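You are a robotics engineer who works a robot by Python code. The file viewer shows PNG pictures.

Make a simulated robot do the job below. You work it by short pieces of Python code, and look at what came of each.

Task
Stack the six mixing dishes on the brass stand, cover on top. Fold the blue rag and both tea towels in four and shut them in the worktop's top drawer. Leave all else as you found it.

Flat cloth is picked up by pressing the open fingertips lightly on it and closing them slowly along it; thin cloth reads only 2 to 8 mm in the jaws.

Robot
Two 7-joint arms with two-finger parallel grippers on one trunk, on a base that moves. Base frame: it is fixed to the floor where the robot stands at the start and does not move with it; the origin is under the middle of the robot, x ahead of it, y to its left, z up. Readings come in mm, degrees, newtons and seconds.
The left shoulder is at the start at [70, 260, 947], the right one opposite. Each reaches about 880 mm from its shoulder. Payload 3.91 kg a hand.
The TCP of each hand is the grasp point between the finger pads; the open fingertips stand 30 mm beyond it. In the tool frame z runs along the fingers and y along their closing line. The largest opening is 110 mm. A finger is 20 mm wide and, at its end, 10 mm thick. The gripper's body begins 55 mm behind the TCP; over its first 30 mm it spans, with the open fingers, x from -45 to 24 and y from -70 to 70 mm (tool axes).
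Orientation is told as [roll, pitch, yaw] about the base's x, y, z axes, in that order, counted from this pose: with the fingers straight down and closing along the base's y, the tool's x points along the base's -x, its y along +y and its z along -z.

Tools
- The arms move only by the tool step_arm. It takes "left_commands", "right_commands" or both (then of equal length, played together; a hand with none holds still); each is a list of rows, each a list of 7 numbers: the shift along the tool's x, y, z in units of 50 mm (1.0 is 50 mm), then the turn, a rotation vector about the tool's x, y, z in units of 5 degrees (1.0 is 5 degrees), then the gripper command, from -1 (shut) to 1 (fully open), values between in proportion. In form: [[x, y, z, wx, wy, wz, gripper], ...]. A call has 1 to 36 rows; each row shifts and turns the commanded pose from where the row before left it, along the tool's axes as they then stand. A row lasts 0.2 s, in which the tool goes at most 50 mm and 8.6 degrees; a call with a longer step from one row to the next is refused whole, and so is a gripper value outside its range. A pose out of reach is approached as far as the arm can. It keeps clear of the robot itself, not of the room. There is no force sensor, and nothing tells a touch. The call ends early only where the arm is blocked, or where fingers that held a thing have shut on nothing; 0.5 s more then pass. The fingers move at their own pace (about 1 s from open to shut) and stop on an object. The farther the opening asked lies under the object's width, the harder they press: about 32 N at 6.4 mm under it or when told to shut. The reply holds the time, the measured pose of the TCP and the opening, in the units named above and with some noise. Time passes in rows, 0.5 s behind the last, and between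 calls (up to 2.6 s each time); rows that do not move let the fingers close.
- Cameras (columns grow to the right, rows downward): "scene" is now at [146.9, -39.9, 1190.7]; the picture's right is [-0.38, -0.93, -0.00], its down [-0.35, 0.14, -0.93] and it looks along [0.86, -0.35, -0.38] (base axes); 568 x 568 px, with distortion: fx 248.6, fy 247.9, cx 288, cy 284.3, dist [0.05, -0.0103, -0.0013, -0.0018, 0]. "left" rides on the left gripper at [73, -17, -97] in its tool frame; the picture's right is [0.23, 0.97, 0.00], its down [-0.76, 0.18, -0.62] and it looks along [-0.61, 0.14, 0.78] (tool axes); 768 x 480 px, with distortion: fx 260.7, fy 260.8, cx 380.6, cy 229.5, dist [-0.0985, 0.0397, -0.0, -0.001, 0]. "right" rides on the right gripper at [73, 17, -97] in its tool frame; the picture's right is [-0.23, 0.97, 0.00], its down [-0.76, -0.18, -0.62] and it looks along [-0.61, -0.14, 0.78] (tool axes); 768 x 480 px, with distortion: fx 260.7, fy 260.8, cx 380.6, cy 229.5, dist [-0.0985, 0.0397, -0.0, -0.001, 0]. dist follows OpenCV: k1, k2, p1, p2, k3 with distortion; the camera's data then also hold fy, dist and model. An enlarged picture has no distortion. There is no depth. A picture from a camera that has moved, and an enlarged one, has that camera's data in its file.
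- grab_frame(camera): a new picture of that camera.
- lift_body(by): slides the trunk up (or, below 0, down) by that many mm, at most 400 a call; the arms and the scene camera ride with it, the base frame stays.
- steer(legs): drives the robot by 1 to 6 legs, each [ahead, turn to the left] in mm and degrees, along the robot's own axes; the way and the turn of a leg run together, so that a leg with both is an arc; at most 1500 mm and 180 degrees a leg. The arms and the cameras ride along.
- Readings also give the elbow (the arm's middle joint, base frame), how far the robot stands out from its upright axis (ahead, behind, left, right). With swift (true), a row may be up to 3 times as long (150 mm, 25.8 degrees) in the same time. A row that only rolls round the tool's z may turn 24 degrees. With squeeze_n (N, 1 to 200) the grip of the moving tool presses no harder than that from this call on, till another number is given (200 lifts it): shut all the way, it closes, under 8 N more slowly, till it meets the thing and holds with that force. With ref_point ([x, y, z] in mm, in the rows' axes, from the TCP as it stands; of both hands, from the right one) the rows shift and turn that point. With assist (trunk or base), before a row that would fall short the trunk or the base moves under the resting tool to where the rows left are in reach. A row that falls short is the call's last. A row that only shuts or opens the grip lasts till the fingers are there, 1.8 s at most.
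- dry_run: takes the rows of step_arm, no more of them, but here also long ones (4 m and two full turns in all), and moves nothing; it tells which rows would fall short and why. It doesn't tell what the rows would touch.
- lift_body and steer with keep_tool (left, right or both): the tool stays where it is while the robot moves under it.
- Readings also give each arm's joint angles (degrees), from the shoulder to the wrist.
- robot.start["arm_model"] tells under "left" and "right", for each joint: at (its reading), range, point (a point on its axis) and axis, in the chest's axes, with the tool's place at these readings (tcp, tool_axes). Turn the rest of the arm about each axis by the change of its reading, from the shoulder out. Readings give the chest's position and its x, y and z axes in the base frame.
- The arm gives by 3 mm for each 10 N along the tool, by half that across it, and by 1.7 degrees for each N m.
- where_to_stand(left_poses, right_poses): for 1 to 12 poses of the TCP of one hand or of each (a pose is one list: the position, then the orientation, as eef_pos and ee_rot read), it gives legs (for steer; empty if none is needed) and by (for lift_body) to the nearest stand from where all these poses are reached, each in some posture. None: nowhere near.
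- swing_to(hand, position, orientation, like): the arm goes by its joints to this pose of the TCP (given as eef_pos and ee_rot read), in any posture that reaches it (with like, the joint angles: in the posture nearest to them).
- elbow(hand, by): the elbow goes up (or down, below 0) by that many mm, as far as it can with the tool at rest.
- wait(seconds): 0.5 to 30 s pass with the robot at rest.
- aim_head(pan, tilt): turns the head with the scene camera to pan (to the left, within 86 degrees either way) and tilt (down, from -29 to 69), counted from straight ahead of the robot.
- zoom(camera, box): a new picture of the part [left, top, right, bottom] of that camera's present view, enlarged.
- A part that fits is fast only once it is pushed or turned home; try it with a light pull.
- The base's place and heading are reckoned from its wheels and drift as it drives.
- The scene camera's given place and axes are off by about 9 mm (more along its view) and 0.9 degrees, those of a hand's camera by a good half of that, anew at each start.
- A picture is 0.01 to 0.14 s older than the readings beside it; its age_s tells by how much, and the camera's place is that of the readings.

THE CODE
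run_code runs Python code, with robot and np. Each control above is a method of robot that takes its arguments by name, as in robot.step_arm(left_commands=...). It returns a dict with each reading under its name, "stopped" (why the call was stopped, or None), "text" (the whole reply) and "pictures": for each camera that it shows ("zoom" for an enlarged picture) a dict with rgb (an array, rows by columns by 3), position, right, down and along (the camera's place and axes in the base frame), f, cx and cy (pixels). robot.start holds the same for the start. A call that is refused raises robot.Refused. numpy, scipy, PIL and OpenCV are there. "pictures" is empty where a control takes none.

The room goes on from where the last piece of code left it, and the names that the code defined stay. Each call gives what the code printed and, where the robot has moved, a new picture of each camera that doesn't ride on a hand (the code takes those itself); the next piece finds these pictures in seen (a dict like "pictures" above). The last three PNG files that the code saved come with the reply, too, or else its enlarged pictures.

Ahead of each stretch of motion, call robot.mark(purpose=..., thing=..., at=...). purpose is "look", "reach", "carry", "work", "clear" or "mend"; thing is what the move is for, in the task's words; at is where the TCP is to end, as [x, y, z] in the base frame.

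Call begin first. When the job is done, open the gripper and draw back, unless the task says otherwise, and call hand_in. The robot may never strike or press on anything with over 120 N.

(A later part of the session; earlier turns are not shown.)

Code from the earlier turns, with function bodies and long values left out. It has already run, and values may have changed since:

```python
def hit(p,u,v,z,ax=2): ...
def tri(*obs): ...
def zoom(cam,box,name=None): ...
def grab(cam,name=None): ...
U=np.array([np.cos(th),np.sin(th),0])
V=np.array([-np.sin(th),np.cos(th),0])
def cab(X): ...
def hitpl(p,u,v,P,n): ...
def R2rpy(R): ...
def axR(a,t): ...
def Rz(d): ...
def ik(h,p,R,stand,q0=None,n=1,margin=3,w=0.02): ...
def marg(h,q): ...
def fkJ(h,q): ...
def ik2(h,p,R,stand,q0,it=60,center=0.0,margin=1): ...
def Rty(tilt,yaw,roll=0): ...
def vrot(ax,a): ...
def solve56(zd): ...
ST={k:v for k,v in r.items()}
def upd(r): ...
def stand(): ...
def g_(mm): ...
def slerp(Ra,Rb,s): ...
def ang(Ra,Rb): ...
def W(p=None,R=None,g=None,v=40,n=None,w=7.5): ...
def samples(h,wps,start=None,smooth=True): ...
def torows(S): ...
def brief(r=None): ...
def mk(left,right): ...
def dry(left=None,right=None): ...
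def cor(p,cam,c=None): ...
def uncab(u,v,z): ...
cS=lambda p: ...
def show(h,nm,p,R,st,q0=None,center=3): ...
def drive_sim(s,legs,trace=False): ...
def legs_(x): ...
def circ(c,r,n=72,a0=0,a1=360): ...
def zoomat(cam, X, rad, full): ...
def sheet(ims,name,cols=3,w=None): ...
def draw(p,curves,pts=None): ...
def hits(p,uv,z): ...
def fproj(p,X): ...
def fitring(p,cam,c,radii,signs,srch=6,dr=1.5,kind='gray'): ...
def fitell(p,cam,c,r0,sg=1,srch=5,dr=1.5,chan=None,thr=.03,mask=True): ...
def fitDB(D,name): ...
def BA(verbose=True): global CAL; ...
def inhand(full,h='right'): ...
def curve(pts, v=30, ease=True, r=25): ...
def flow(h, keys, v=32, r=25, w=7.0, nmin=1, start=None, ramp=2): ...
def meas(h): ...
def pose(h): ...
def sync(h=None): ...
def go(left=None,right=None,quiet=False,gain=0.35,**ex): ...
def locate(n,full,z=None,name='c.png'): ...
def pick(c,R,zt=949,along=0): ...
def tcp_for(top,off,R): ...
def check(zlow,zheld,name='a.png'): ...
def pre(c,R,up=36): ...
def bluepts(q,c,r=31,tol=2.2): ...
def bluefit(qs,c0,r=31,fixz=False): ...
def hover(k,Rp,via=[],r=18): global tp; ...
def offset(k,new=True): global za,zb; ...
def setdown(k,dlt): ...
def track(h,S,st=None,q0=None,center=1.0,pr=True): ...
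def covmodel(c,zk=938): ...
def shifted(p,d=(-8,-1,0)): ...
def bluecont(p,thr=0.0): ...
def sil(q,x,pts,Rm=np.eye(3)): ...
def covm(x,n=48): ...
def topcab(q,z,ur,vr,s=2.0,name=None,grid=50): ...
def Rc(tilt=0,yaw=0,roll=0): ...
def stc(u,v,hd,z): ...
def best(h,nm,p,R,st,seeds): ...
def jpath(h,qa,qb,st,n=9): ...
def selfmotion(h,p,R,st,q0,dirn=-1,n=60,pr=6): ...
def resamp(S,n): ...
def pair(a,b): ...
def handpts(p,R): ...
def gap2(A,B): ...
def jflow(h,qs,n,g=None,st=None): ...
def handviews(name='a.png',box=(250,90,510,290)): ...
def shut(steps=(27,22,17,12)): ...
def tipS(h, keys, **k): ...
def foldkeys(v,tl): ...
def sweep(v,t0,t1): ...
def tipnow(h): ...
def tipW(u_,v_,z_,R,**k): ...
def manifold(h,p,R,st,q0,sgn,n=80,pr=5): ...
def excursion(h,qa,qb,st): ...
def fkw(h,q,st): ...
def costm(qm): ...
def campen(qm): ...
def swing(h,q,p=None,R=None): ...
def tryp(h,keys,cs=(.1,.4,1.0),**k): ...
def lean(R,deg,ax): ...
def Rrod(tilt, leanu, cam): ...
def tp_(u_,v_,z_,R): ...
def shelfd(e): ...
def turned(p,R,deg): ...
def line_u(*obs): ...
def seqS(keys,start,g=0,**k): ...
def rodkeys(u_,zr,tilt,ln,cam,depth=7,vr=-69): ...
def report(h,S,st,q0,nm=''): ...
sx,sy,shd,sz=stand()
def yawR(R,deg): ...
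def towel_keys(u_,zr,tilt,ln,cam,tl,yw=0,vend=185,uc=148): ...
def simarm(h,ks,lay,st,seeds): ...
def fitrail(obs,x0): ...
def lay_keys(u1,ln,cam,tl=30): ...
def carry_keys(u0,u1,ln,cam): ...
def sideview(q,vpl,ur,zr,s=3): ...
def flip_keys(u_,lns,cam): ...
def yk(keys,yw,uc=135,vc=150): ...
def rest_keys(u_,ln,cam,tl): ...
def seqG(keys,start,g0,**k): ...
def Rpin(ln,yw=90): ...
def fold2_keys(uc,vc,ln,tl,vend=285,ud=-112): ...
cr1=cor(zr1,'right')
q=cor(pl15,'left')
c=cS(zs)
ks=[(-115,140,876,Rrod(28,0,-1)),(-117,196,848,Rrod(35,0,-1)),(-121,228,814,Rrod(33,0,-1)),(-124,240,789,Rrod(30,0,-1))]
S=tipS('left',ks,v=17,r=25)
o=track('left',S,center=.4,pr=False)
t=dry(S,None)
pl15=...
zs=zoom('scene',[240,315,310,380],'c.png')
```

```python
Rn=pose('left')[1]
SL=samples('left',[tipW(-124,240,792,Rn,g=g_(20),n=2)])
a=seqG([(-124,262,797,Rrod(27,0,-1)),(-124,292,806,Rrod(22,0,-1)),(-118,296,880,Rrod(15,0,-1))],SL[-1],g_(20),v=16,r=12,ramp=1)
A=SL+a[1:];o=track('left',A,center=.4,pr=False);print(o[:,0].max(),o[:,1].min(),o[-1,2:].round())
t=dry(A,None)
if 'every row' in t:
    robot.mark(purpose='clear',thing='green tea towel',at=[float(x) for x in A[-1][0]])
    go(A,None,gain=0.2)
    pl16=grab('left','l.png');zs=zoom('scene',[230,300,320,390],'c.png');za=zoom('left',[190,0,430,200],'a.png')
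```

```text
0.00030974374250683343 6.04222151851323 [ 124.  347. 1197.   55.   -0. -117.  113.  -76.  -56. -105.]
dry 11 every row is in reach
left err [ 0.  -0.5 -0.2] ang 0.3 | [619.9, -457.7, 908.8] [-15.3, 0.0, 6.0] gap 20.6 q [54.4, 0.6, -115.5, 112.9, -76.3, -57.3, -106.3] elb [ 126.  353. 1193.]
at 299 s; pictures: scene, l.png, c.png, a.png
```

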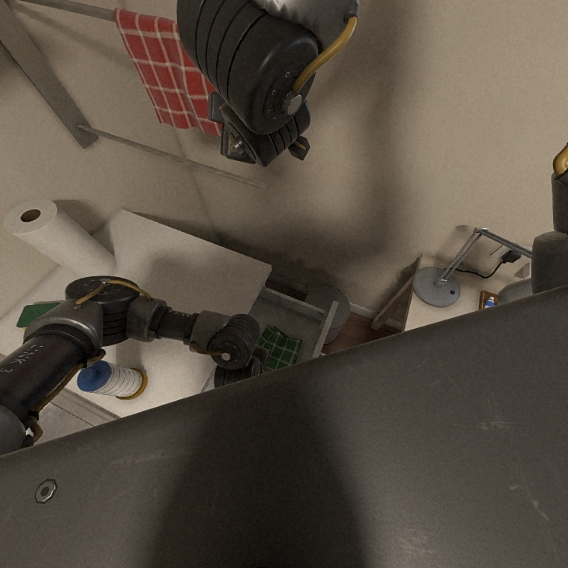

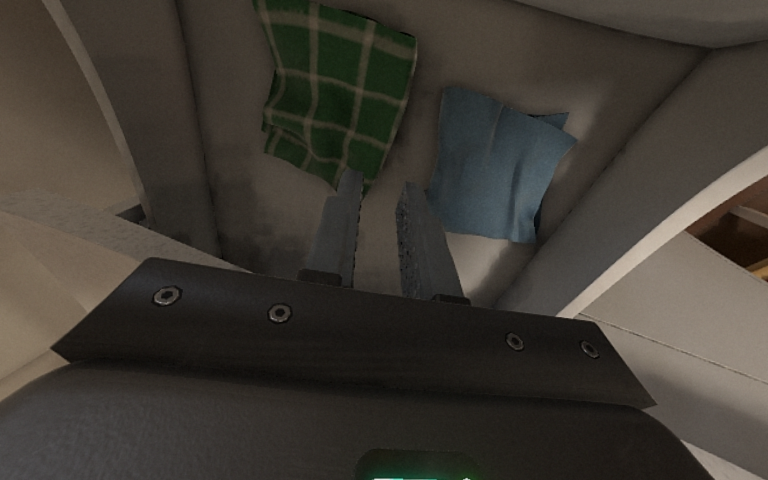

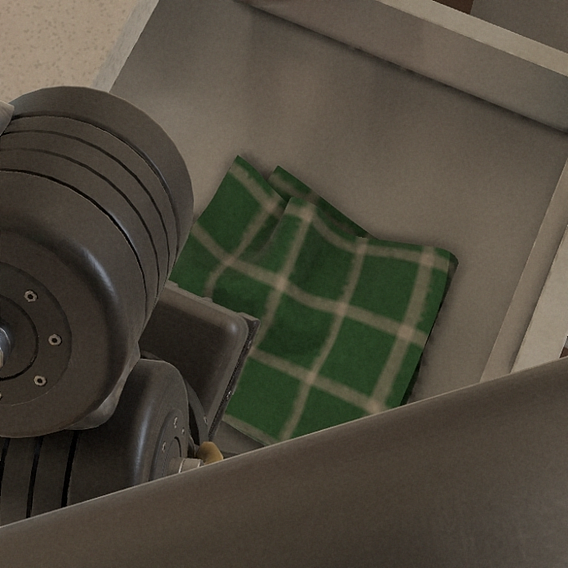

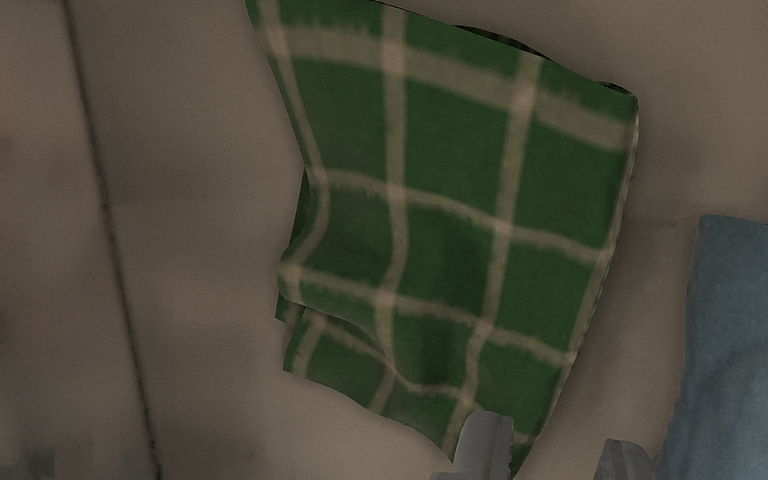

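```python
q=cor(pl16,'left');topcab(q,780,(-240,-10),(40,470),2.2,'a.png',50)
topcab(cS(zs),780,(-240,-10),(40,320),2.6,'b.png',25)
for nm,o1,o2 in (('ridge top',(cor(za,'left'),287,272),(cS(zs),300,200)),('hem corner top',(cor(za,'left'),284,370),(cS(zs),237,155)),('2nd corner',(cor(za,'left'),275,318),(cS(zs),279,166)),('cross',(cor(za,'left'),505,227),(cS(zs),316,378)),('cross2',(cor(za,'left'),396,192),(cS(zs),340,309)),('cross3',(cor(za,'left'),392,58),(cS(zs),403,330))):
    X,e=tri(o1,o2);print(nm,cab(X),e)
```

```text
ridge top [-102.5  159.5  777.6] [1.6, 1.6]
hem corner top [-56.2 148.1 767.5] [0.5, 0.5]
2nd corner [-80.1 145.1 768.2] [1.0, 1.0]
cross [-146.7  245.   785.7] [1.6, 1.6]
cross2 [-145.8  208.   788.7] [0.1, 0.1]
cross3 [-180.2  206.1  793.1] [0.2, 0.2]
at 299 s; pictures: a.png, b.png
```

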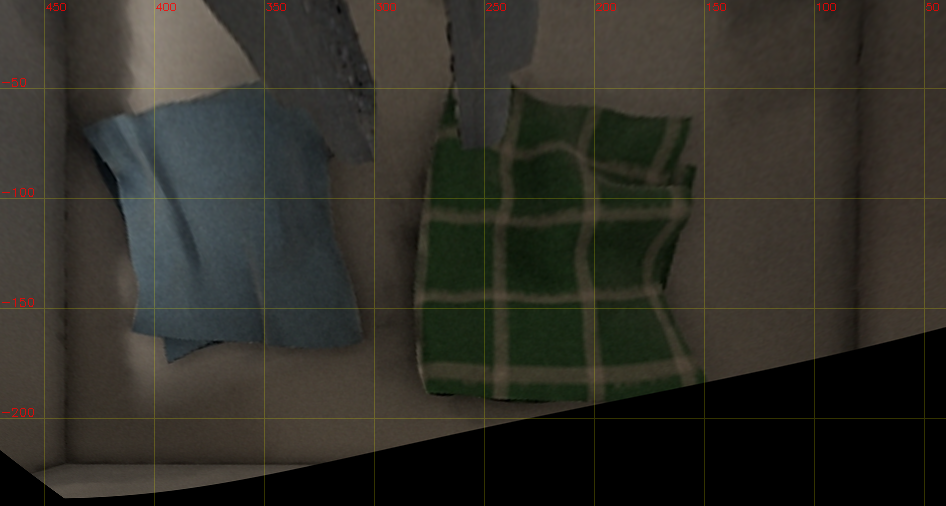

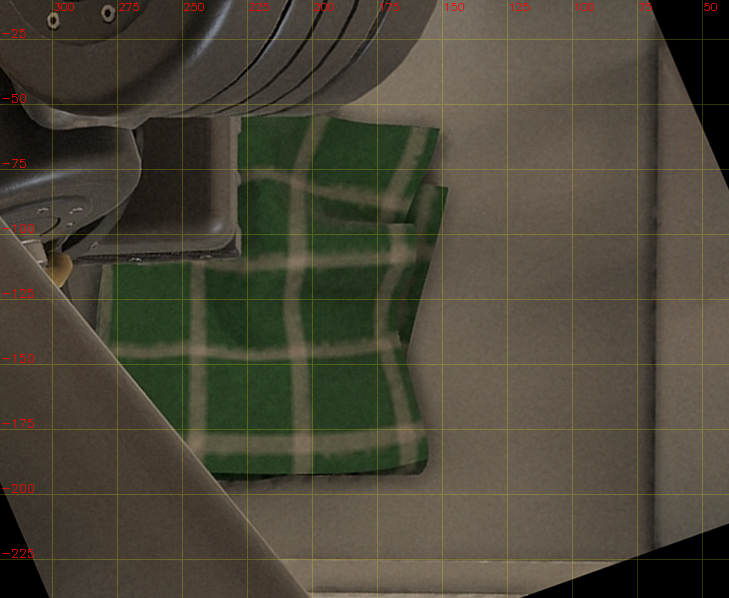

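```python
def red_path(u0,u1,ln,cam,tilt=75):
    ks=rodkeys(u0,1427,tilt,ln,cam,depth=8,vr=-62)
    car=[(u0-6,15,1440,Rrod(tilt,ln,cam)),(u1+4,75,1415,Rrod(tilt-3,ln,cam)),(u1,55,1280,Rrod(62,ln,cam)),(u1,-8,1075,Rrod(48,ln,cam)),(u1,-12,1008,Rrod(45,ln,cam))]
    lay=[(u1,70,985,Rrod(38,ln,cam)),(u1,150,942,Rrod(32,ln,cam)),(u1,195,929,Rrod(30,ln,cam))]
    return ks,car,lay
qR=np.array(ST['right_joint angles']);qL=np.array(ST['left_joint angles']);Rl0=pose('left')[1]
for zc in (1425,1350,1300):
    st=(sx,sy,shd,zc);dz=zc-sz
    for lnL in (0,15):
        ks,car,lay=red_path(238,222,lnL,1)
        start=(pose('left')[0]+[0,0,max(dz,0)],Rl0)
        S0=seqG([(-70,270,1010,Rz(35)@Rrod(10,0,-1)),(90,190,1150,Rz(-70)@Rrod(20,0,1)),(215,60,1370,Rrod(65,lnL,1)),ks[0]],start,0,v=45,r=60)
        S1=seqG(ks[1:2],S0[-1],0,v=25);S2=seqG(ks[2:]+car,S1[-1],0,v=35);S3=seqG(lay,S2[-1],0,v=30)
        e,q0,_=ik2('left',*start,st,qL,center=1)
        o=track('left',S0+S1[1:]+S2[1:]+S3[1:],st=st,q0=q0,center=.4,pr=False);n=len(S0)
        sd=[shelfd(x) for x in o[:,2:5]]
        print(zc,'L ln',lnL,'e%.0f m%.0f'%(o[:,0].max(),o[:,1].min()),'shelf approach %.0f carry %.0f'%(min(sd[:n]),min(sd[n:])),o[n-1,2:].round())
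    for ln in (42,50):
        ks,car,lay=red_path(62,47,ln,-1)
        S0=seqG(ks[:2],pose('right'),0,v=30);S2=seqG(ks[2:]+car,S0[-1],0,v=35);S3=seqG(lay,S2[-1],0,v=30)
        e,q0,_=ik2('right',*pose('right'),st,qR,center=1)
        o=track('right',S0+S2[1:]+S3[1:],st=st,q0=q0,center=.4,pr=False)
        print(zc,'R ln',ln,'e%.0f m%.0f dq%.0f'%(o[:,0].max(),o[:,1].min(),np.abs(np.diff(o[:,5:],axis=0)).max()),o[o[:,1].argmin(),5:].round(),o[-1,2:].round())
```

```text
1425 L ln 0 e0 m10 shelf approach 50 carry 52 [ 313.  489. 1480.   99.   38.  -86.   97.  -27.  -16.   14.]
1425 L ln 15 e0 m10 shelf approach 48 carry 49 [ 299.  463. 1506.  104.   33.  -90.  102.  -35.  -38.   26.]
1425 R ln 42 e11 m1 dq19 [ 143.  -22. -122.  129.  -83.  -34.  166.] [-215.   39. 1234.   62.   -1. -127.   99.  -11.  -78.   85.]
1425 R ln 50 e12 m1 dq64 [ 144.  -22. -128.  133.  -79.  -46.  170.] [-285.   57. 1157.   48.    5. -127.   95.   55.  -65.   17.]
1350 L ln 0 e0 m6 shelf approach 72 carry 74 [ 299.  488. 1462.  110.   36.  -88.   93.  -32.  -10.   21.]
1350 L ln 15 e0 m6 shelf approach 67 carry 68 [ 279.  467. 1494.  115.   31.  -93.   98.  -41.  -30.   33.]
1350 R ln 42 e0 m5 dq12 [ 131.  -18. -130.  127.  -77.  -44.  167.] [-241.   49. 1121.   53.    2.  -95.  107.  -68.  -86.  109.]
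1350 R ln 50 e0 m4 dq26 [ 130.  -16. -134.  131.  -75.  -56.  168.] [-197.   22. 1210.   72.   -3. -141.  111.   35.  -82.   56.]
1300 L ln 0 e0 m4 shelf approach 92 carry 94 [ 286.  486. 1446.  116.   34.  -89.   88.  -35.   -5.   23.]
1300 L ln 15 e0 m4 shelf approach 87 carry 88 [ 263.  470. 1478.  121.   29.  -94.   93.  -43.  -23.   35.]
1300 R ln 42 e9 m1 dq10 [  92.  -17. -128.  115.  -81.  -61.  171.] [-112.   98. 1263.   87.  -20. -125.  113.  -83.  -61.  171.]
1300 R ln 50 e0 m11 dq19 [ 100.   15. -136.  117.   -9.  -67.   85.] [-237.   -3. 1143.   67.    6. -113.  118.  -22.  -86.   84.]
at 299 s; pictures: none, as the robot has not moved
```

```python
def red_path(h,u0,u1,ln,cam,tilt=75):
    ks=rodkeys(u0,1427,tilt,ln,cam,depth=8,vr=-62)
    T=(75,78,75,55,45) if h=='left' else (62,52,48,45,42)
    car=[(u0,15,1438,Rrod(T[0],ln,cam)),(u0,72,1405,Rrod(T[1],ln,cam)),(u0-5,50,1270,Rrod(T[2],ln,cam)),(u1,-8,1075,Rrod(T[3],ln,cam)),(u1,-12,1008,Rrod(T[4],ln,cam))]
    lay=[(u1,70,985,Rrod(36,ln,cam)),(u1,150,942,Rrod(30,ln,cam)),(u1,195,929,Rrod(28,ln,cam))]
    return ks,car,lay
st=stand()
ks,car,lay=red_path('left',238,224,0,1)
for j3 in (-65,-50,-35):
    e,q0,P=ik2('left',tp_(*ks[0]),ks[0][3],st,[80,33,j3,97,-40,-24,-3],center=0)
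    start=(tp_(*ks[0]),ks[0][3])
    S1=seqG(ks[1:2],start,0,v=25);S2=seqG(ks[2:]+car,S1[-1],0,v=35);S3=seqG(lay,S2[-1],0,v=30)
    for c_ in (.1,.4):
        o=track('left',S1+S2[1:]+S3[1:],st=st,q0=q0,center=c_,pr=False);sd=[shelfd(x) for x in o[:,2:5]]
        stack=min(np.hypot(max(0,np.hypot(x[2]-165,x[3]-472)-60),max(0,x[4]-1070)) for x in o)
        print(j3,c_,q0.round(),cab(P[3]).round(),'e%.0f m%.0f'%(o[:,0].max(),o[:,1].min()),'shelf %.0f'%min(sd),'stack %.0f'%stack,o[-1,2:].round())
for ln in (42,48):
    ks,car,lay=red_path('right',62,48,ln,-1)
    S0=seqG(ks[:2],pose('right'),0,v=30);S2=seqG(ks[2:]+car,S0[-1],0,v=35);S3=seqG(lay,S2[-1],0,v=30)
    o=track('right',S0+S2[1:]+S3[1:],center=.4,pr=False)
    print('R ln',ln,'e%.0f m%.0f dq%.0f'%(o[:,0].max(),o[:,1].min(),np.abs(np.diff(o[:,5:],axis=0)).max()),o[o[:,1].argmin(),5:].round(),o[-1,2:].round())
```

```text
-65 0.1 [ 85.  34. -60.  96. -43. -21.   4.] [ 309.  468. 1411.] e0 m30 shelf 112 stack 184 [ 285.  560. 1243.   52.   42.  -78.   94.  -45.  -28.   -9.]
-65 0.4 [ 85.  34. -60.  96. -43. -21.   4.] [ 309.  468. 1411.] e0 m30 shelf 110 stack 186 [ 286.  558. 1246.   53.   42.  -79.   95.  -44.  -28.   -8.]
-50 0.1 [ 81.  32. -52.  95. -47. -23.   1.] [ 304.  458. 1391.] e0 m30 shelf 132 stack 165 [ 274.  566. 1224.   47.   41.  -69.   94.  -49.  -30.  -12.]
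-50 0.4 [ 81.  32. -52.  95. -47. -23.   1.] [ 304.  458. 1391.] e0 m30 shelf 128 stack 171 [ 279.  564. 1232.   49.   42.  -73.   94.  -47.  -29.  -11.]
-35 0.1 [ 77.  30. -45.  95. -52. -25.  -2.] [ 297.  447. 1372.] e0 m30 shelf 152 stack 145 [ 263.  571. 1206.   42.   40.  -61.   93.  -53.  -32.  -15.]
-35 0.4 [ 77.  30. -45.  95. -52. -25.  -2.] [ 297.  447. 1372.] e0 m30 shelf 146 stack 157 [ 271.  568. 1218.   45.   41.  -66.   94.  -50.  -31.  -13.]
R ln 42 e0 m7 dq14 [  88.    6. -140.  102.  -16.  -66.   96.] [-221.   35. 1232.   62.   -0. -126.   99.   -9.  -76.   83.]
R ln 48 e0 m3 dq21 [  93.    9. -144.  110.    2.  -69.   81.] [-257.   41. 1191.   55.    3. -132.   97.   43.  -70.   37.]
at 299 s; pictures: none, as the robot has not moved
```

```python
ksL=rodkeys(238,1427,75,0,1,depth=8,vr=-62);preL=(238,-62+55*np.sin(np.radians(75)),1427+55*np.cos(np.radians(75)),ksL[0][3])
e,qpre,P=ik2('left',tp_(*preL),preL[3],st,[80,32,-45,95,-48,-23,0],center=0);print(qpre.round(),cab(P[3]).round())
qL=np.array(ST['left_joint angles'])
jpath('left',qL,qpre,st,n=11);print(excursion('left',qL,qpre,st))
```

```text
[ 79.  32. -47.  97. -51. -24.   1.] [ 303.  459. 1380.]
  tip [-118  295  880] cam [-191  329 1002] wrist [-118  353 1092] elbow [ 125  352 1193]
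  tip [-98 250 900] cam [-165  264 1029] wrist [ -96  315 1110] elbow [ 148  355 1209]
  tip [-75 203 927] cam [-128  202 1064] wrist [ -69  278 1134] elbow [ 170  360 1225]
  tip [-47 155 962] cam [ -79  150 1105] wrist [ -38  244 1163] elbow [ 191  366 1243]
  tip [ -16  110 1005] cam [ -22  108 1151] wrist [  -3  215 1198] elbow [ 211  374 1262]
  tip [  21   67 1057] cam [  39   79 1202] wrist [  35  191 1238] elbow [ 230  383 1281]
  tip [  60   31 1118] cam [ 101   63 1255] wrist [  76  175 1284] elbow [ 248  395 1301]
  tip [ 103    3 1188] cam [ 161   60 1310] wrist [ 118  168 1333] elbow [ 264  408 1321]
  tip [ 148  -14 1266] cam [ 218   69 1365] wrist [ 159  169 1387] elbow [ 279  423 1341]
  tip [ 194  -19 1351] cam [ 268   87 1420] wrist [ 200  181 1442] elbow [ 292  440 1361]
  tip [ 238   -9 1441] cam [ 311  114 1474] wrist [ 238  204 1498] elbow [ 303  459 1380]
(np.float64(116.57638692192741), np.float64(342.9951363330588), np.float64(0.0))
at 299 s; pictures: none, as the robot has not moved
```

```python
s75,c75=np.sin(np.radians(75)),np.cos(np.radians(75));d75=np.array([0,-s75,-c75])
preL=(238,-62+72*s75,1427+72*c75,ksL[0][3])
e,qpre,P=ik2('left',tp_(*preL),preL[3],st,[79,33,-46,98,-50,-24,0],center=0);print(qpre.round(),cab(P[3]).round())
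robot.mark(purpose='reach',thing='red tea towel',at=[float(x) for x in tp_(*ksL[1])])
swing('left',qpre,tp_(*preL),preL[3])
RrR=Rrod(75,44,-1);RrL=ksL[0][3];cRr=np.array([62,-62.,1427]);cLr=np.array([238,-62.,1427])
A,B=pair(tipS('left',[(*(cLr-38*d75),RrL,g_(40))],v=20),tipS('right',[(56,-10,1425,Rrod(70,44,-1)),(*(cRr-38*d75),RrR)],v=26,r=25))
t=dry(A,B)
if 'every row' in t:
    go(A,B,gain=0.3)
    pl17=grab('left','l.png');pr17=grab('right','r.png');print(tipnow('left'),tipnow('right'))
```

```text
[ 79.  34. -46. 100. -53. -24.   3.] [ 308.  471. 1382.]
left None [ 238.7   36.9 1453.7] [100.3, 41.3, -84.7, 101.9, -29.5, -17.0, 15.6] elb [ 318.3  512.5 1482. ]
dry 6 every row is in reach
left err [-0.5 -0.1 -0.8] ang 0.1 | [1004.8, -718.6, 1443.8] [75.0, 0.0, -173.9] gap 40.5 q [98.8, 36.6, -85.2, 95.9, -27.6, -16.5, 13.3] elb [ 311.  482. 1476.]
right err [0.  0.1 0.8] ang 0.14 | [810.4, -747.0, 1443.2] [-79.1, -10.5, 49.0] gap 40.0 q [138.1, -2.5, -125.5, 121.0, -72.3, -47.0, 134.2] elb [-248.   91. 1693.]
[ 237.5  -25.4 1436. ] [  62.   -25.2 1437.6]
at 304 s; pictures: scene, l.png, r.png
```

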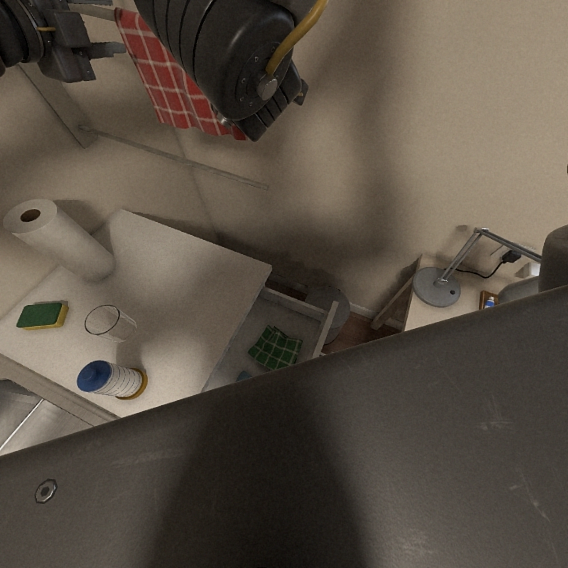

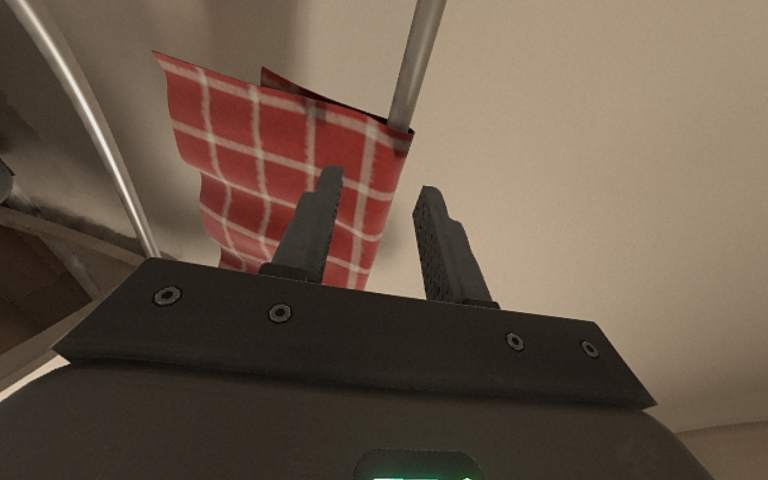

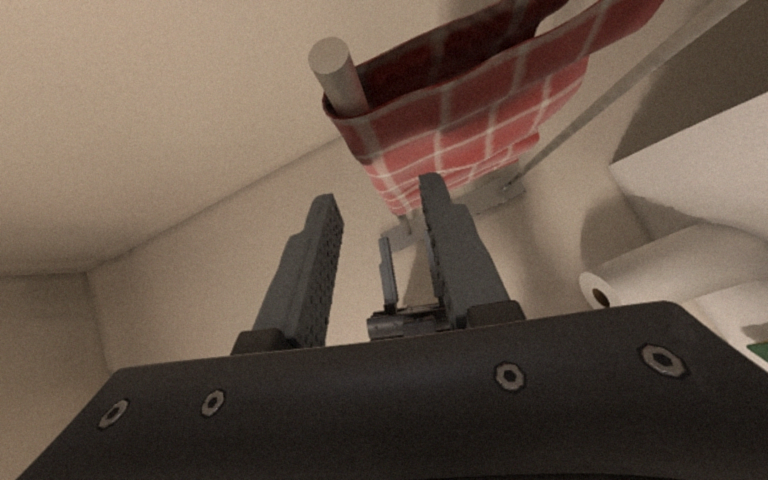

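```python
r=upd(robot.elbow(hand='left',by=-95));print(r['stopped'],ST['left_joint angles'],cab(ST['left_elbow']),shelfd(cab(ST['left_elbow'])),tipnow('left'))
pl17=grab('left');zl=zoom('left',[300,0,520,160],'a.png');zr_=zoom('right',[270,20,470,160],'b.png');zl2=zoom('left',[130,30,430,230],'c.png')
```

```text
None [79.2, 30.0, -48.6, 93.6, -49.6, -24.2, -1.3] [ 298.3  446.3 1379. ] 145.69418680647752 [ 237.6  -25.2 1436.6]
at 306 s; pictures: scene, a.png, b.png, c.png
```

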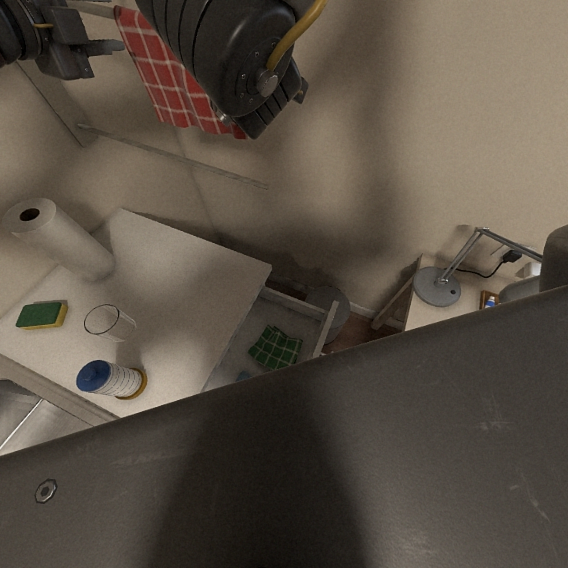

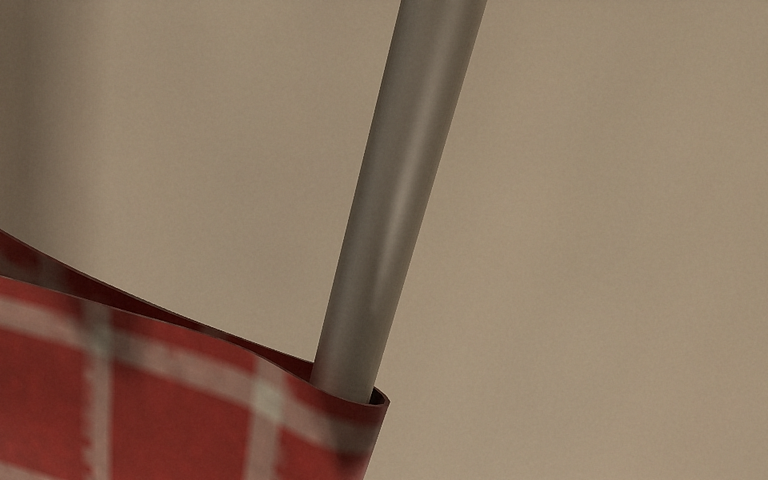

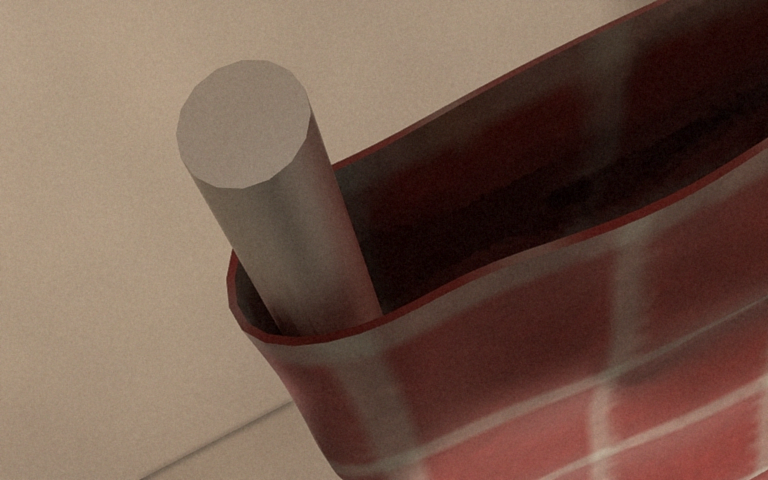

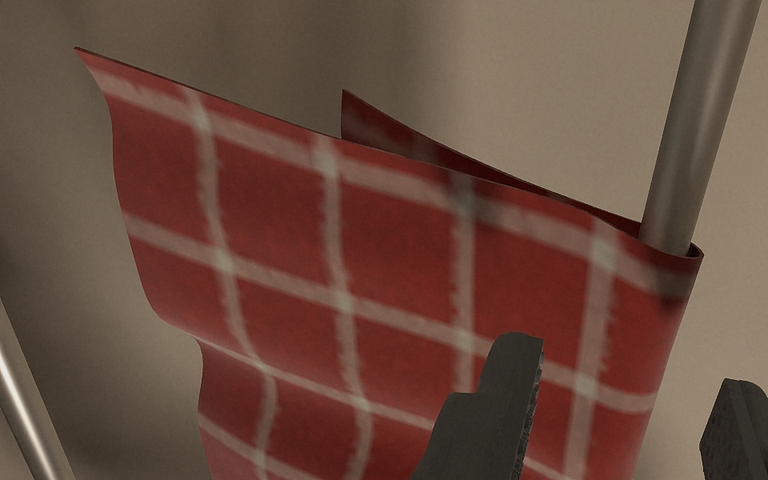

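```python
print(ST['chest position'],ST['robot x, y, heading'],ST['chest axes'])
czl=cor(zl,'left');czr=cor(zr_,'right');czl2=cor(zl2,'left')
X,e=tri((czr,244,124),(cr1,122,373));print('end',cab(X),e)
obs=[(czl,400,0),(czl,488,0),(czl,353,200),(czl,430,200),(czl,311,380),(czl,375,385),(czr,183,165),(czr,282,333),(czr,307,92),(czr,383,313)]
print(fitrail(obs,[-62,1427,7]))
for vv in (-62,):
    print('left: rail z at v',cab(hitpl(czl,444,0,uncab(0,vv,0),V)),cab(hitpl(czl,343,382,uncab(0,vv,0),V)))
    print('right: rail z at v',cab(hitpl(czr,244,124,uncab(0,vv,0),V)),cab(hitpl(czr,333,323,uncab(0,vv,0),V)))
for nm,q,a,b in (('L s4 edge',czl,266,360),('L s4 side stripe',czl,266,400),('L s4 2nd',czl2,586,390),('L s3',czl2,462,195),('L s2',czl2,326,160),('L s1',czl2,202,118),('L hem',czl2,76,48),('R s4',czr,356,352),('R s4 2nd',czr,396,470)):
    print(nm,cab(hitpl(q,a,b,uncab(0,-53,0),V)))
print('back corner',cab(hitpl(czl2,344,90,uncab(0,-76,0),V)),cab(hitpl(czl2,344,90,uncab(270,0,0),U)))
```

```text
[427.8, -290.9, 1422.4] [423.8, -293.7, -44.5] [[0.7115, -0.7027, -0.0002], [0.7027, 0.7115, 0.0], [0.0002, -0.0002, 1.0]]
end [  11.1  -64.6 1429.2] [0.2, 0.2]
(array([ -61. , 1429.5,    6.6]), array([ 0.1, -0.2, -0.1,  0. , -0.4,  0. ,  0.2, -0. ,  0.2,  0.2]))
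left: rail z at v [ 320.5  -62.  1429.3] [ 261.5  -62.  1429.6]
right: rail z at v [   8.9  -62.  1429.3] [  42.8  -62.  1429.5]
L s4 edge [ 263.4  -53.  1415. ]
L s4 side stripe [ 256.   -53.  1416.7]
L s4 2nd [ 218.3  -53.  1420.2]
L s3 [ 258.7  -53.  1379.6]
L s2 [ 256.4  -53.  1342.9]
L s1 [ 256.5  -53.  1308.2]
L hem [ 263.2  -53.  1274.5]
R s4 [  37.2  -53.  1428.5]
R s4 2nd [  73.8  -53.  1430.2]
back corner [ 268.2  -76.  1332.7] [ 270.   -67.5 1338.6]
at 306 s; pictures: none, as the robot has not moved
```

```python
up75=np.array([0,-c75,s75]);cRr=np.array([62,-63.8,1429.3]);cLr=np.array([238,-63.0,1429.6])
def ev(c,R,push): return [tipW(*(c-14*d75),R,g=g_(30),n=2),tipW(*(c+2*d75),R,n=2),W(n=1),tipW(*(c+2*d75-8.7*up75),R,n=2),W(n=1),tipW(*(c+(2+push)*d75-8.7*up75),R,n=4)]
A=samples('left',ev(cLr,RrL,15));B=samples('right',ev(cRr,RrR,5))
t=dry(A,B)
if 'every row' in t:
    robot.mark(purpose='work',thing='red tea towel',at=[float(x) for x in B[-1][0]])
    go(A,B,gain=0)
    zl=zoom('left',[290,90,490,240],'a.png');zr_=zoom('right',[290,130,470,270],'b.png');pl18=grab('left','l.png');print(tipnow('left'),tipnow('right'))
```

```text
dry 12 every row is in reach
left err [-1.4  1.   3.3] ang 0.3 | [1009.3, -769.0, 1427.9] [75.3, 0.0, -174.0] gap 30.0 q [78.8, 23.8, -51.3, 82.9, -43.2, -22.9, -9.3] elb [ 278.  410. 1375.]
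right err [-1.4  0.7  2. ] ang 0.62 | [813.5, -789.2, 1426.7] [-79.6, -10.0, 49.1] gap 30.4 q [133.4, 3.7, -128.2, 117.7, -64.4, -52.6, 121.6] elb [-266.   47. 1671.]
[ 236.7  -76.  1420.3] [  60.7  -67.5 1421.4]
at 309 s; pictures: scene, a.png, b.png, l.png
```

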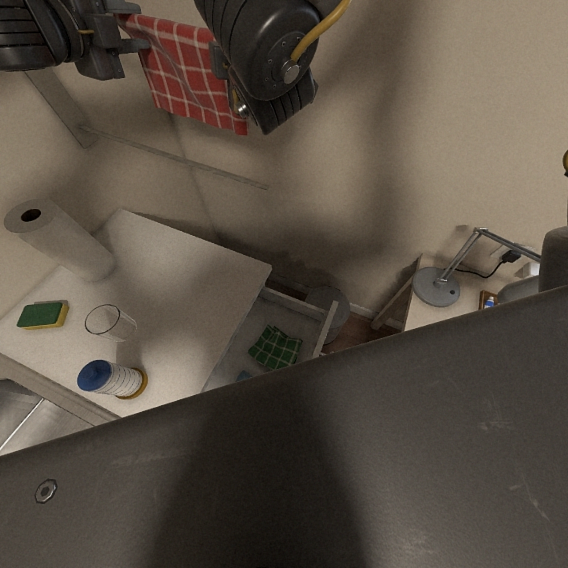

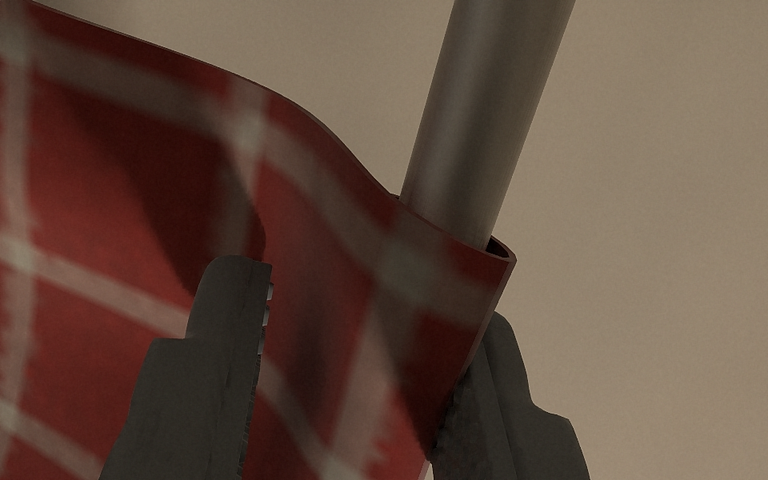

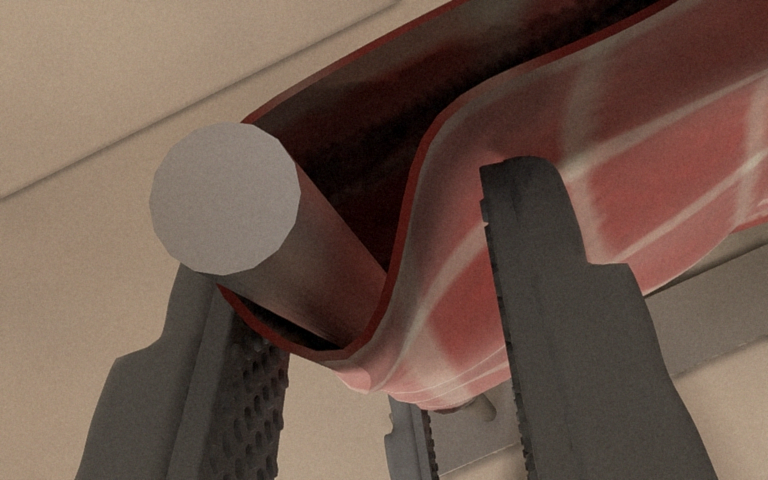

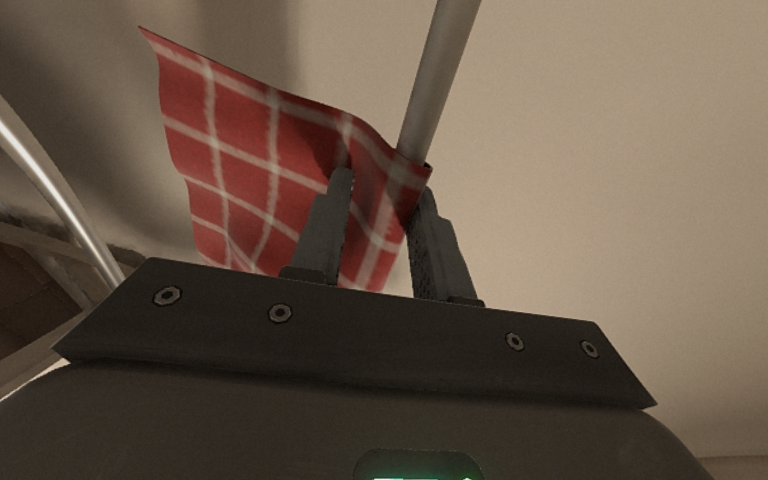

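```python
def ev2(c,R,dep): return [tipW(*(c+dep*d75-7.8*up75),R,n=2),W(n=1),tipW(*(c+dep*d75-2.5*up75),R,g=g_(24),n=1),tipW(*(c+dep*d75+0.8*up75),R,g=g_(20),n=1),W(g=-1,n=1)]
go(ev2(cLr,RrL,23),ev2(cRr,RrR,11),gain=0,squeeze_n=14)
zl=zoom('left',[290,90,490,240],'a.png');zr_=zoom('right',[290,130,470,270],'b.png');print(tipnow('left'),tipnow('right'))
```

```text
left err [-0.5  0.1  0.3] ang 0.22 | [1011.1, -778.2, 1432.5] [74.9, 0.0, -174.2] gap 16.3 q [80.1, 22.5, -51.5, 80.4, -43.6, -22.1, -9.9] elb [ 275.  403. 1382.]
right err [-0.3  0.2 -0.6] ang 0.2 | [815.3, -796.0, 1432.2] [-78.9, -10.3, 49.0] gap 16.6 q [131.5, 7.5, -124.0, 116.7, -65.1, -52.1, 116.3] elb [-280.   27. 1662.]
[ 237.4  -85.3 1424.7] [  61.8  -74.4 1426.5]
at 312 s; pictures: scene, a.png, b.png
```

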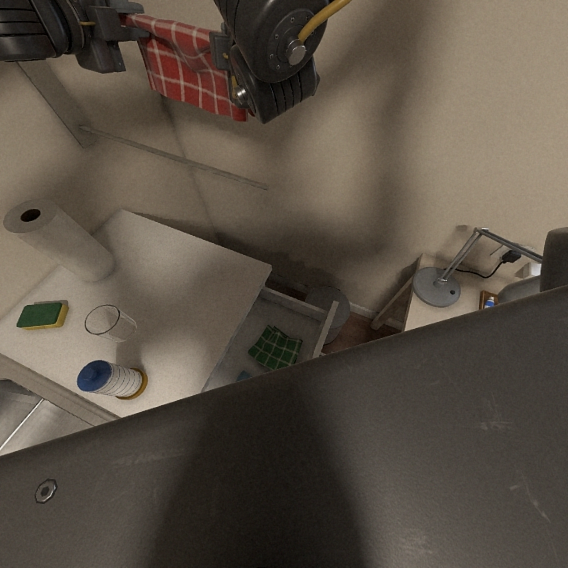

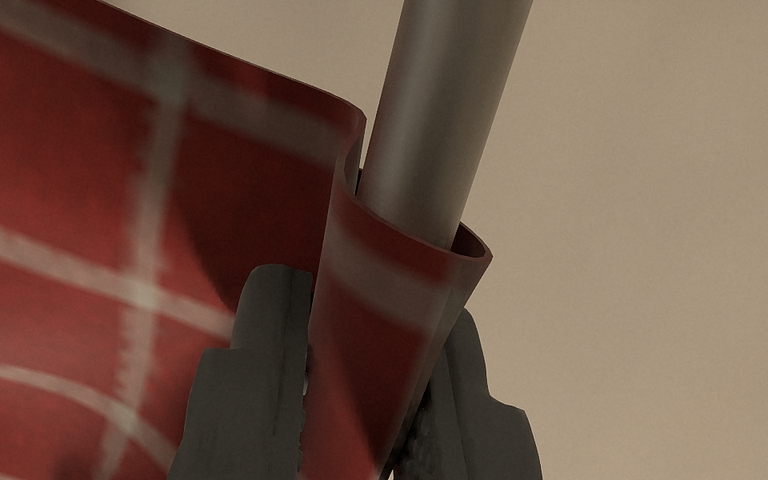

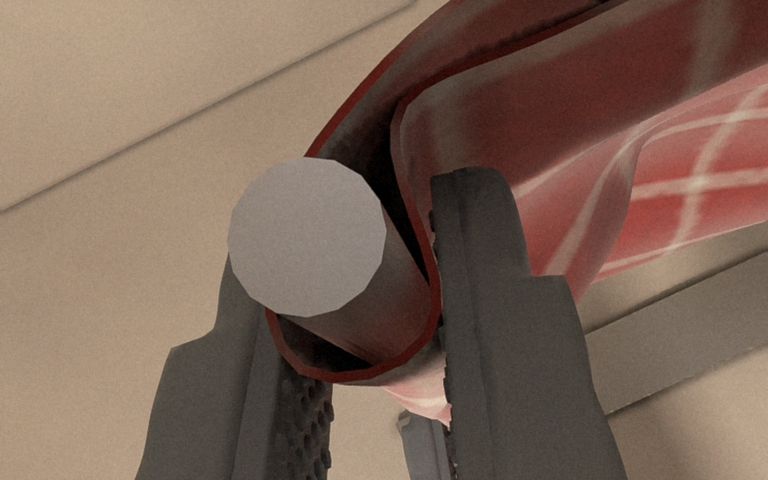

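```python
robot.mark(purpose='carry',thing='red tea towel',at=[float(x) for x in tp_(*(cRr-22*d75),RrR)])
go([tipW(*(cLr+6*d75),RrL,n=3),tipW(*(cLr-12*d75),RrL,n=5),tipW(*(cLr-16*d75),RrL,n=1)],[tipW(*(cRr+1*d75),RrR,n=3),tipW(*(cRr-14*d75),RrR,n=5),tipW(*(cRr-26*d75),RrR,n=1)],gain=0)
pl19=grab('left','l.png');pr19=grab('right','r.png');zl=zoom('left',[300,90,480,240],'a.png')
print(tipnow('left'),tipnow('right'))
```

```text
left err [-0.3  0.3  0.4] ang 0.0 | [1007.3, -740.3, 1441.9] [75.0, 0.0, -174.0] gap 2.5 q [79.3, 27.2, -49.4, 89.0, -47.6, -23.8, -4.6] elb [ 290.  430. 1380.]
right err [-0.4 -0.2 -0.2] ang 0.11 | [811.4, -760.6, 1441.4] [-79.0, -10.3, 49.0] gap 11.8 q [134.2, 1.8, -122.1, 119.7, -74.2, -49.0, 128.9] elb [-258.   60. 1677.]
[ 237.7  -47.2 1434.1] [  61.6  -38.8 1435.8]
at 316 s; pictures: scene, l.png, r.png, a.png
```

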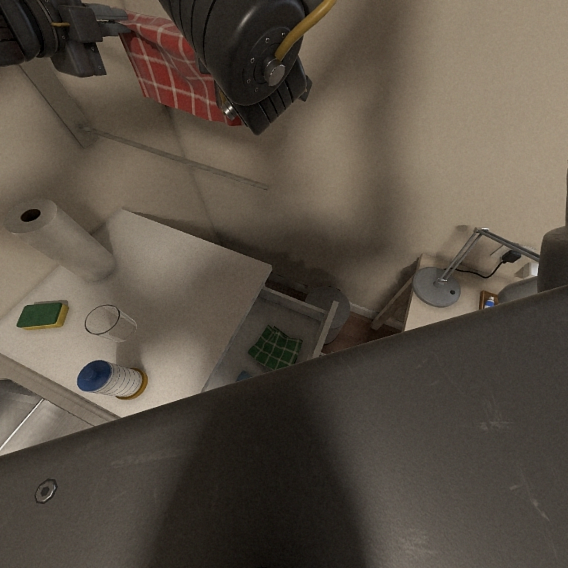

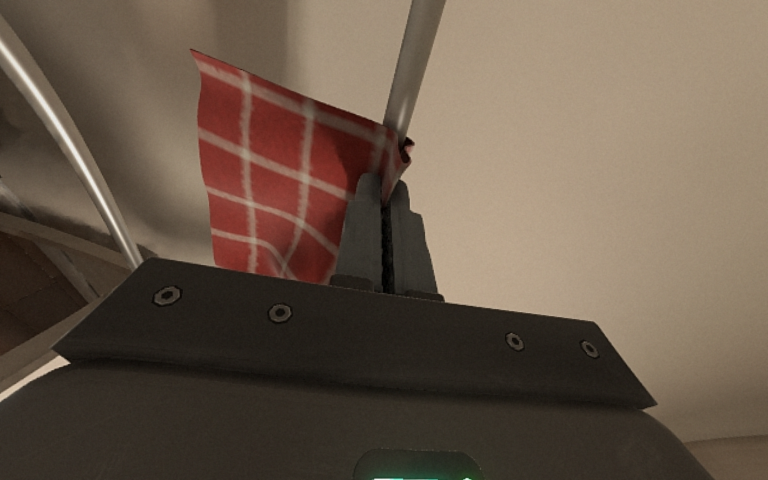

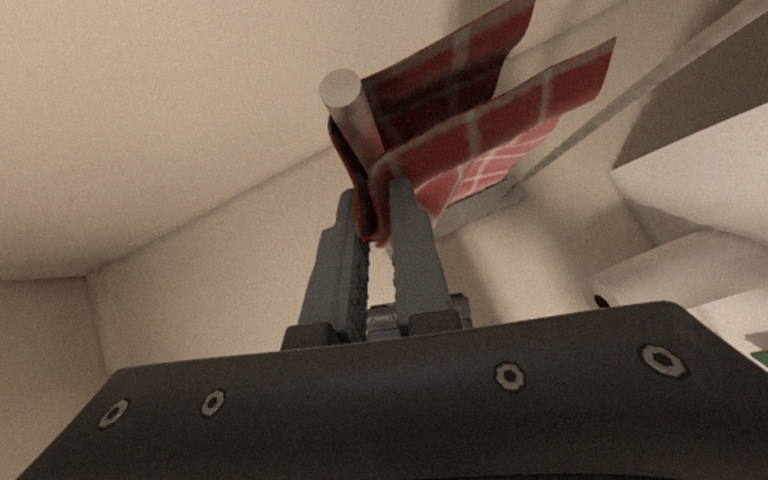

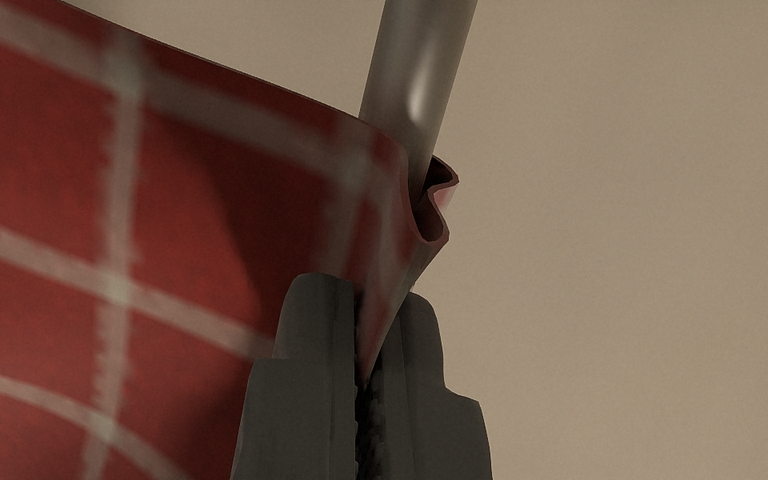

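```python
zoom('right',[310,140,450,270],'a.png')
go([W(g=-1,n=2)],[W(g=-1,n=2)],gain=0,squeeze_n=200)
zoom('right',[310,140,450,270],'b.png');
```

```text
left err [-0.1 -0.   0.1] ang 0.0 | [1007.5, -740.6, 1441.6] [75.0, 0.0, -174.0] gap 2.4 q [79.3, 27.1, -49.4, 88.8, -47.5, -23.8, -4.7] elb [ 290.  430. 1380.]
right err [-0.3  0.   0.4] ang 0.06 | [811.5, -760.4, 1442.0] [-79.1, -10.3, 49.0] gap 9.4 q [134.2, 1.8, -122.0, 119.7, -74.2, -49.0, 128.8] elb [-258.   60. 1677.]
at 317 s; pictures: scene, a.png, b.png
```

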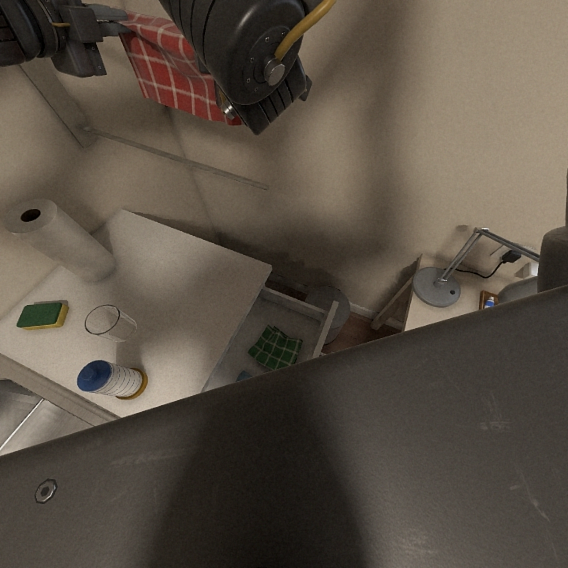

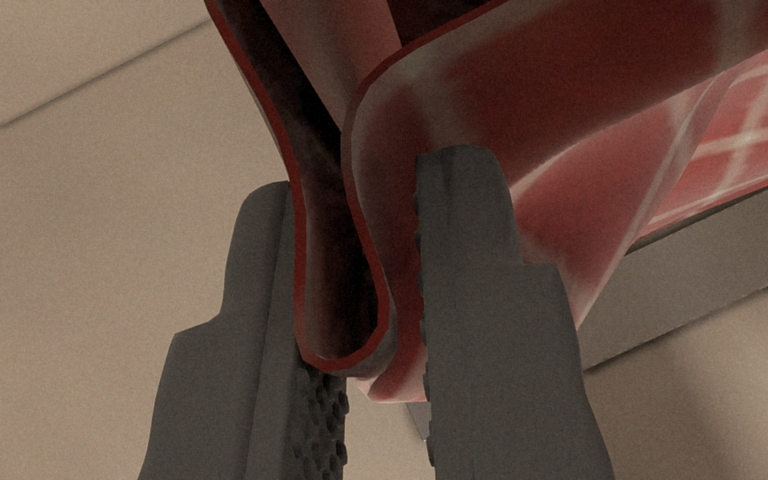

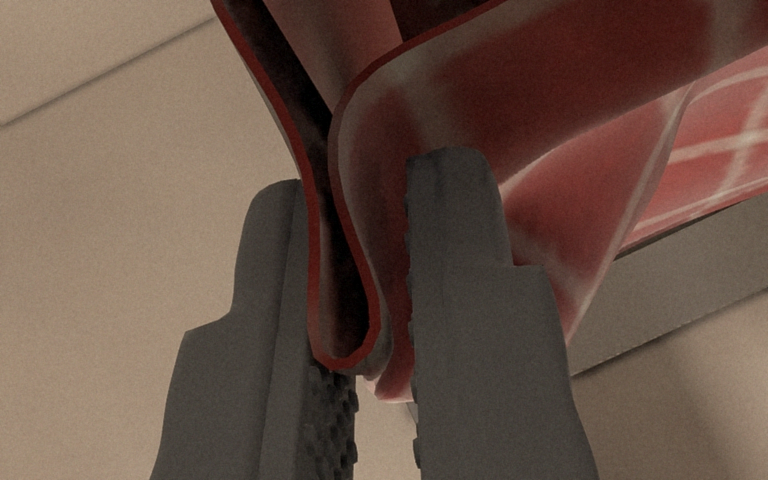

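```python
def car_keys(h,u0,u1,ln,cam):
    T=(75,78,72,55,46) if h=='left' else (63,53,48,45,42)
    return [(u0,15,1442,Rrod(T[0],ln,cam)),(u0,70,1415,Rrod(T[1],ln,cam)),(u0-5,48,1270,Rrod(T[2],ln,cam)),(u1,-8,1085,Rrod(T[3],ln,cam)),(u1,-14,1002,Rrod(T[4],ln,cam))]
def lay2_keys(u1,ln,cam): return [(u1,55,978,Rrod(37,ln,cam)),(u1,125,940,Rrod(32,ln,cam)),(u1,165,928,Rrod(30,ln,cam))]
a=tipS('left',car_keys('left',238,225,0,1),v=30,r=40);b=tipS('right',car_keys('right',62,48,44,-1),v=30,r=40)
A,B=pair(a,b)
sep=np.array([cab(a_[0]+30*a_[1][:,2])-cab(b_[0]+30*b_[1][:,2]) for a_,b_ in zip(A,B)]);print(len(A),sep.min(0),sep.max(0))
A2,B2=pair(seqG(lay2_keys(226,0,1),A[-1],-1,v=24,r=40),seqG(lay2_keys(48,44,-1),B[-1],-1,v=24,r=40))
o=track('left',A+A2[1:],center=.4,pr=False);print('shelf',min(shelfd(x) for x in o[:,2:5]),o[:,1].min())
o=track('right',B+B2[1:],center=.4,pr=False);print(o[:,0].max(),o[:,1].min(),o[-1,2:].round())
for nm,S in(('L',A),('R',B)): print(nm,'green rail gap',min(min(np.hypot(cab(X)[1]+64,X[2]-1169)-r-7 for X,r in zip(*handpts(a_,b_))) for a_,b_,g in S))
print(len(A)+len(A2)-2);t=dry(A+A2[1:],B+B2[1:])
```

```text
21 [176.   -8.9  -2.3] [177.    1.1   6.5]
shelf 140.28194557260937 30.665837660913
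0.00023414914902191038 5.078518526247478 [-240.   20. 1229.   62.    3. -131.   98.   15.  -73.   63.]
L green rail gap 64.39859063853298
R green rail gap 40.017010962388696
31
dry 31 every row is in reach
at 317 s; pictures: scene
```

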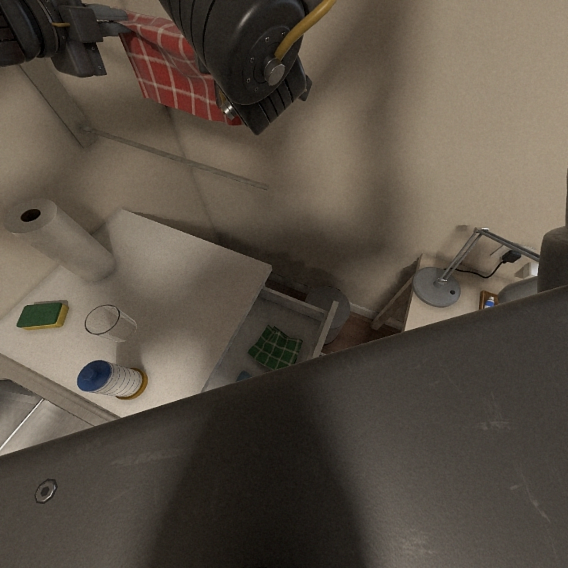

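```python
def car_keys(h,u0,u1,ln,cam):
    T=(75,78,72,55,46) if h=='left' else (63,53,48,46,42)
    return [(u0,15,1442,Rrod(T[0],ln,cam)),(u0,70,1415,Rrod(T[1],ln,cam)),(u0-5,46,1270,Rrod(T[2],ln,cam)),(u1,-13,1085,Rrod(T[3],ln,cam)),(u1,-19,1002,Rrod(T[4],ln,cam))]
A,B=pair(tipS('left',car_keys('left',238,225,0,1),v=28,r=40),tipS('right',car_keys('right',62,48,44,-1),v=28,r=40))
t=dry(A,B)
if 'every row' in t:
    robot.mark(purpose='carry',thing='red tea towel',at=[float(x) for x in tp_(48,165,928,Rrod(30,44,-1))])
    go(A,B,gain=0.2)
    pl20=grab('left','l.png');pr20=grab('right','r.png');zoom('scene',[150,190,290,320],'a.png');print(tipnow('left'),tipnow('right'))
```

```text
dry 22 every row is in reach
left err [-1.3  0.3  0.8] ang 0.14 | [991.2, -720.6, 1023.6] [46.1, 0.1, -174.0] gap 2.4 q [53.8, 20.2, -62.7, 67.6, -35.8, -23.3, -28.1] elb [ 226.  433. 1221.]
right err [-0.2 -0.3 -0. ] ang 0.33 | [796.3, -749.0, 1018.0] [-51.4, -30.9, 38.6] gap 9.8 q [84.2, 9.6, -141.8, 99.4, 1.3, -63.9, 80.3] elb [-247.  -45. 1363.]
[ 223.8  -18.6 1002.8] [  47.7  -19.4 1001.9]
at 322 s; pictures: scene, l.png, r.png, a.png
```

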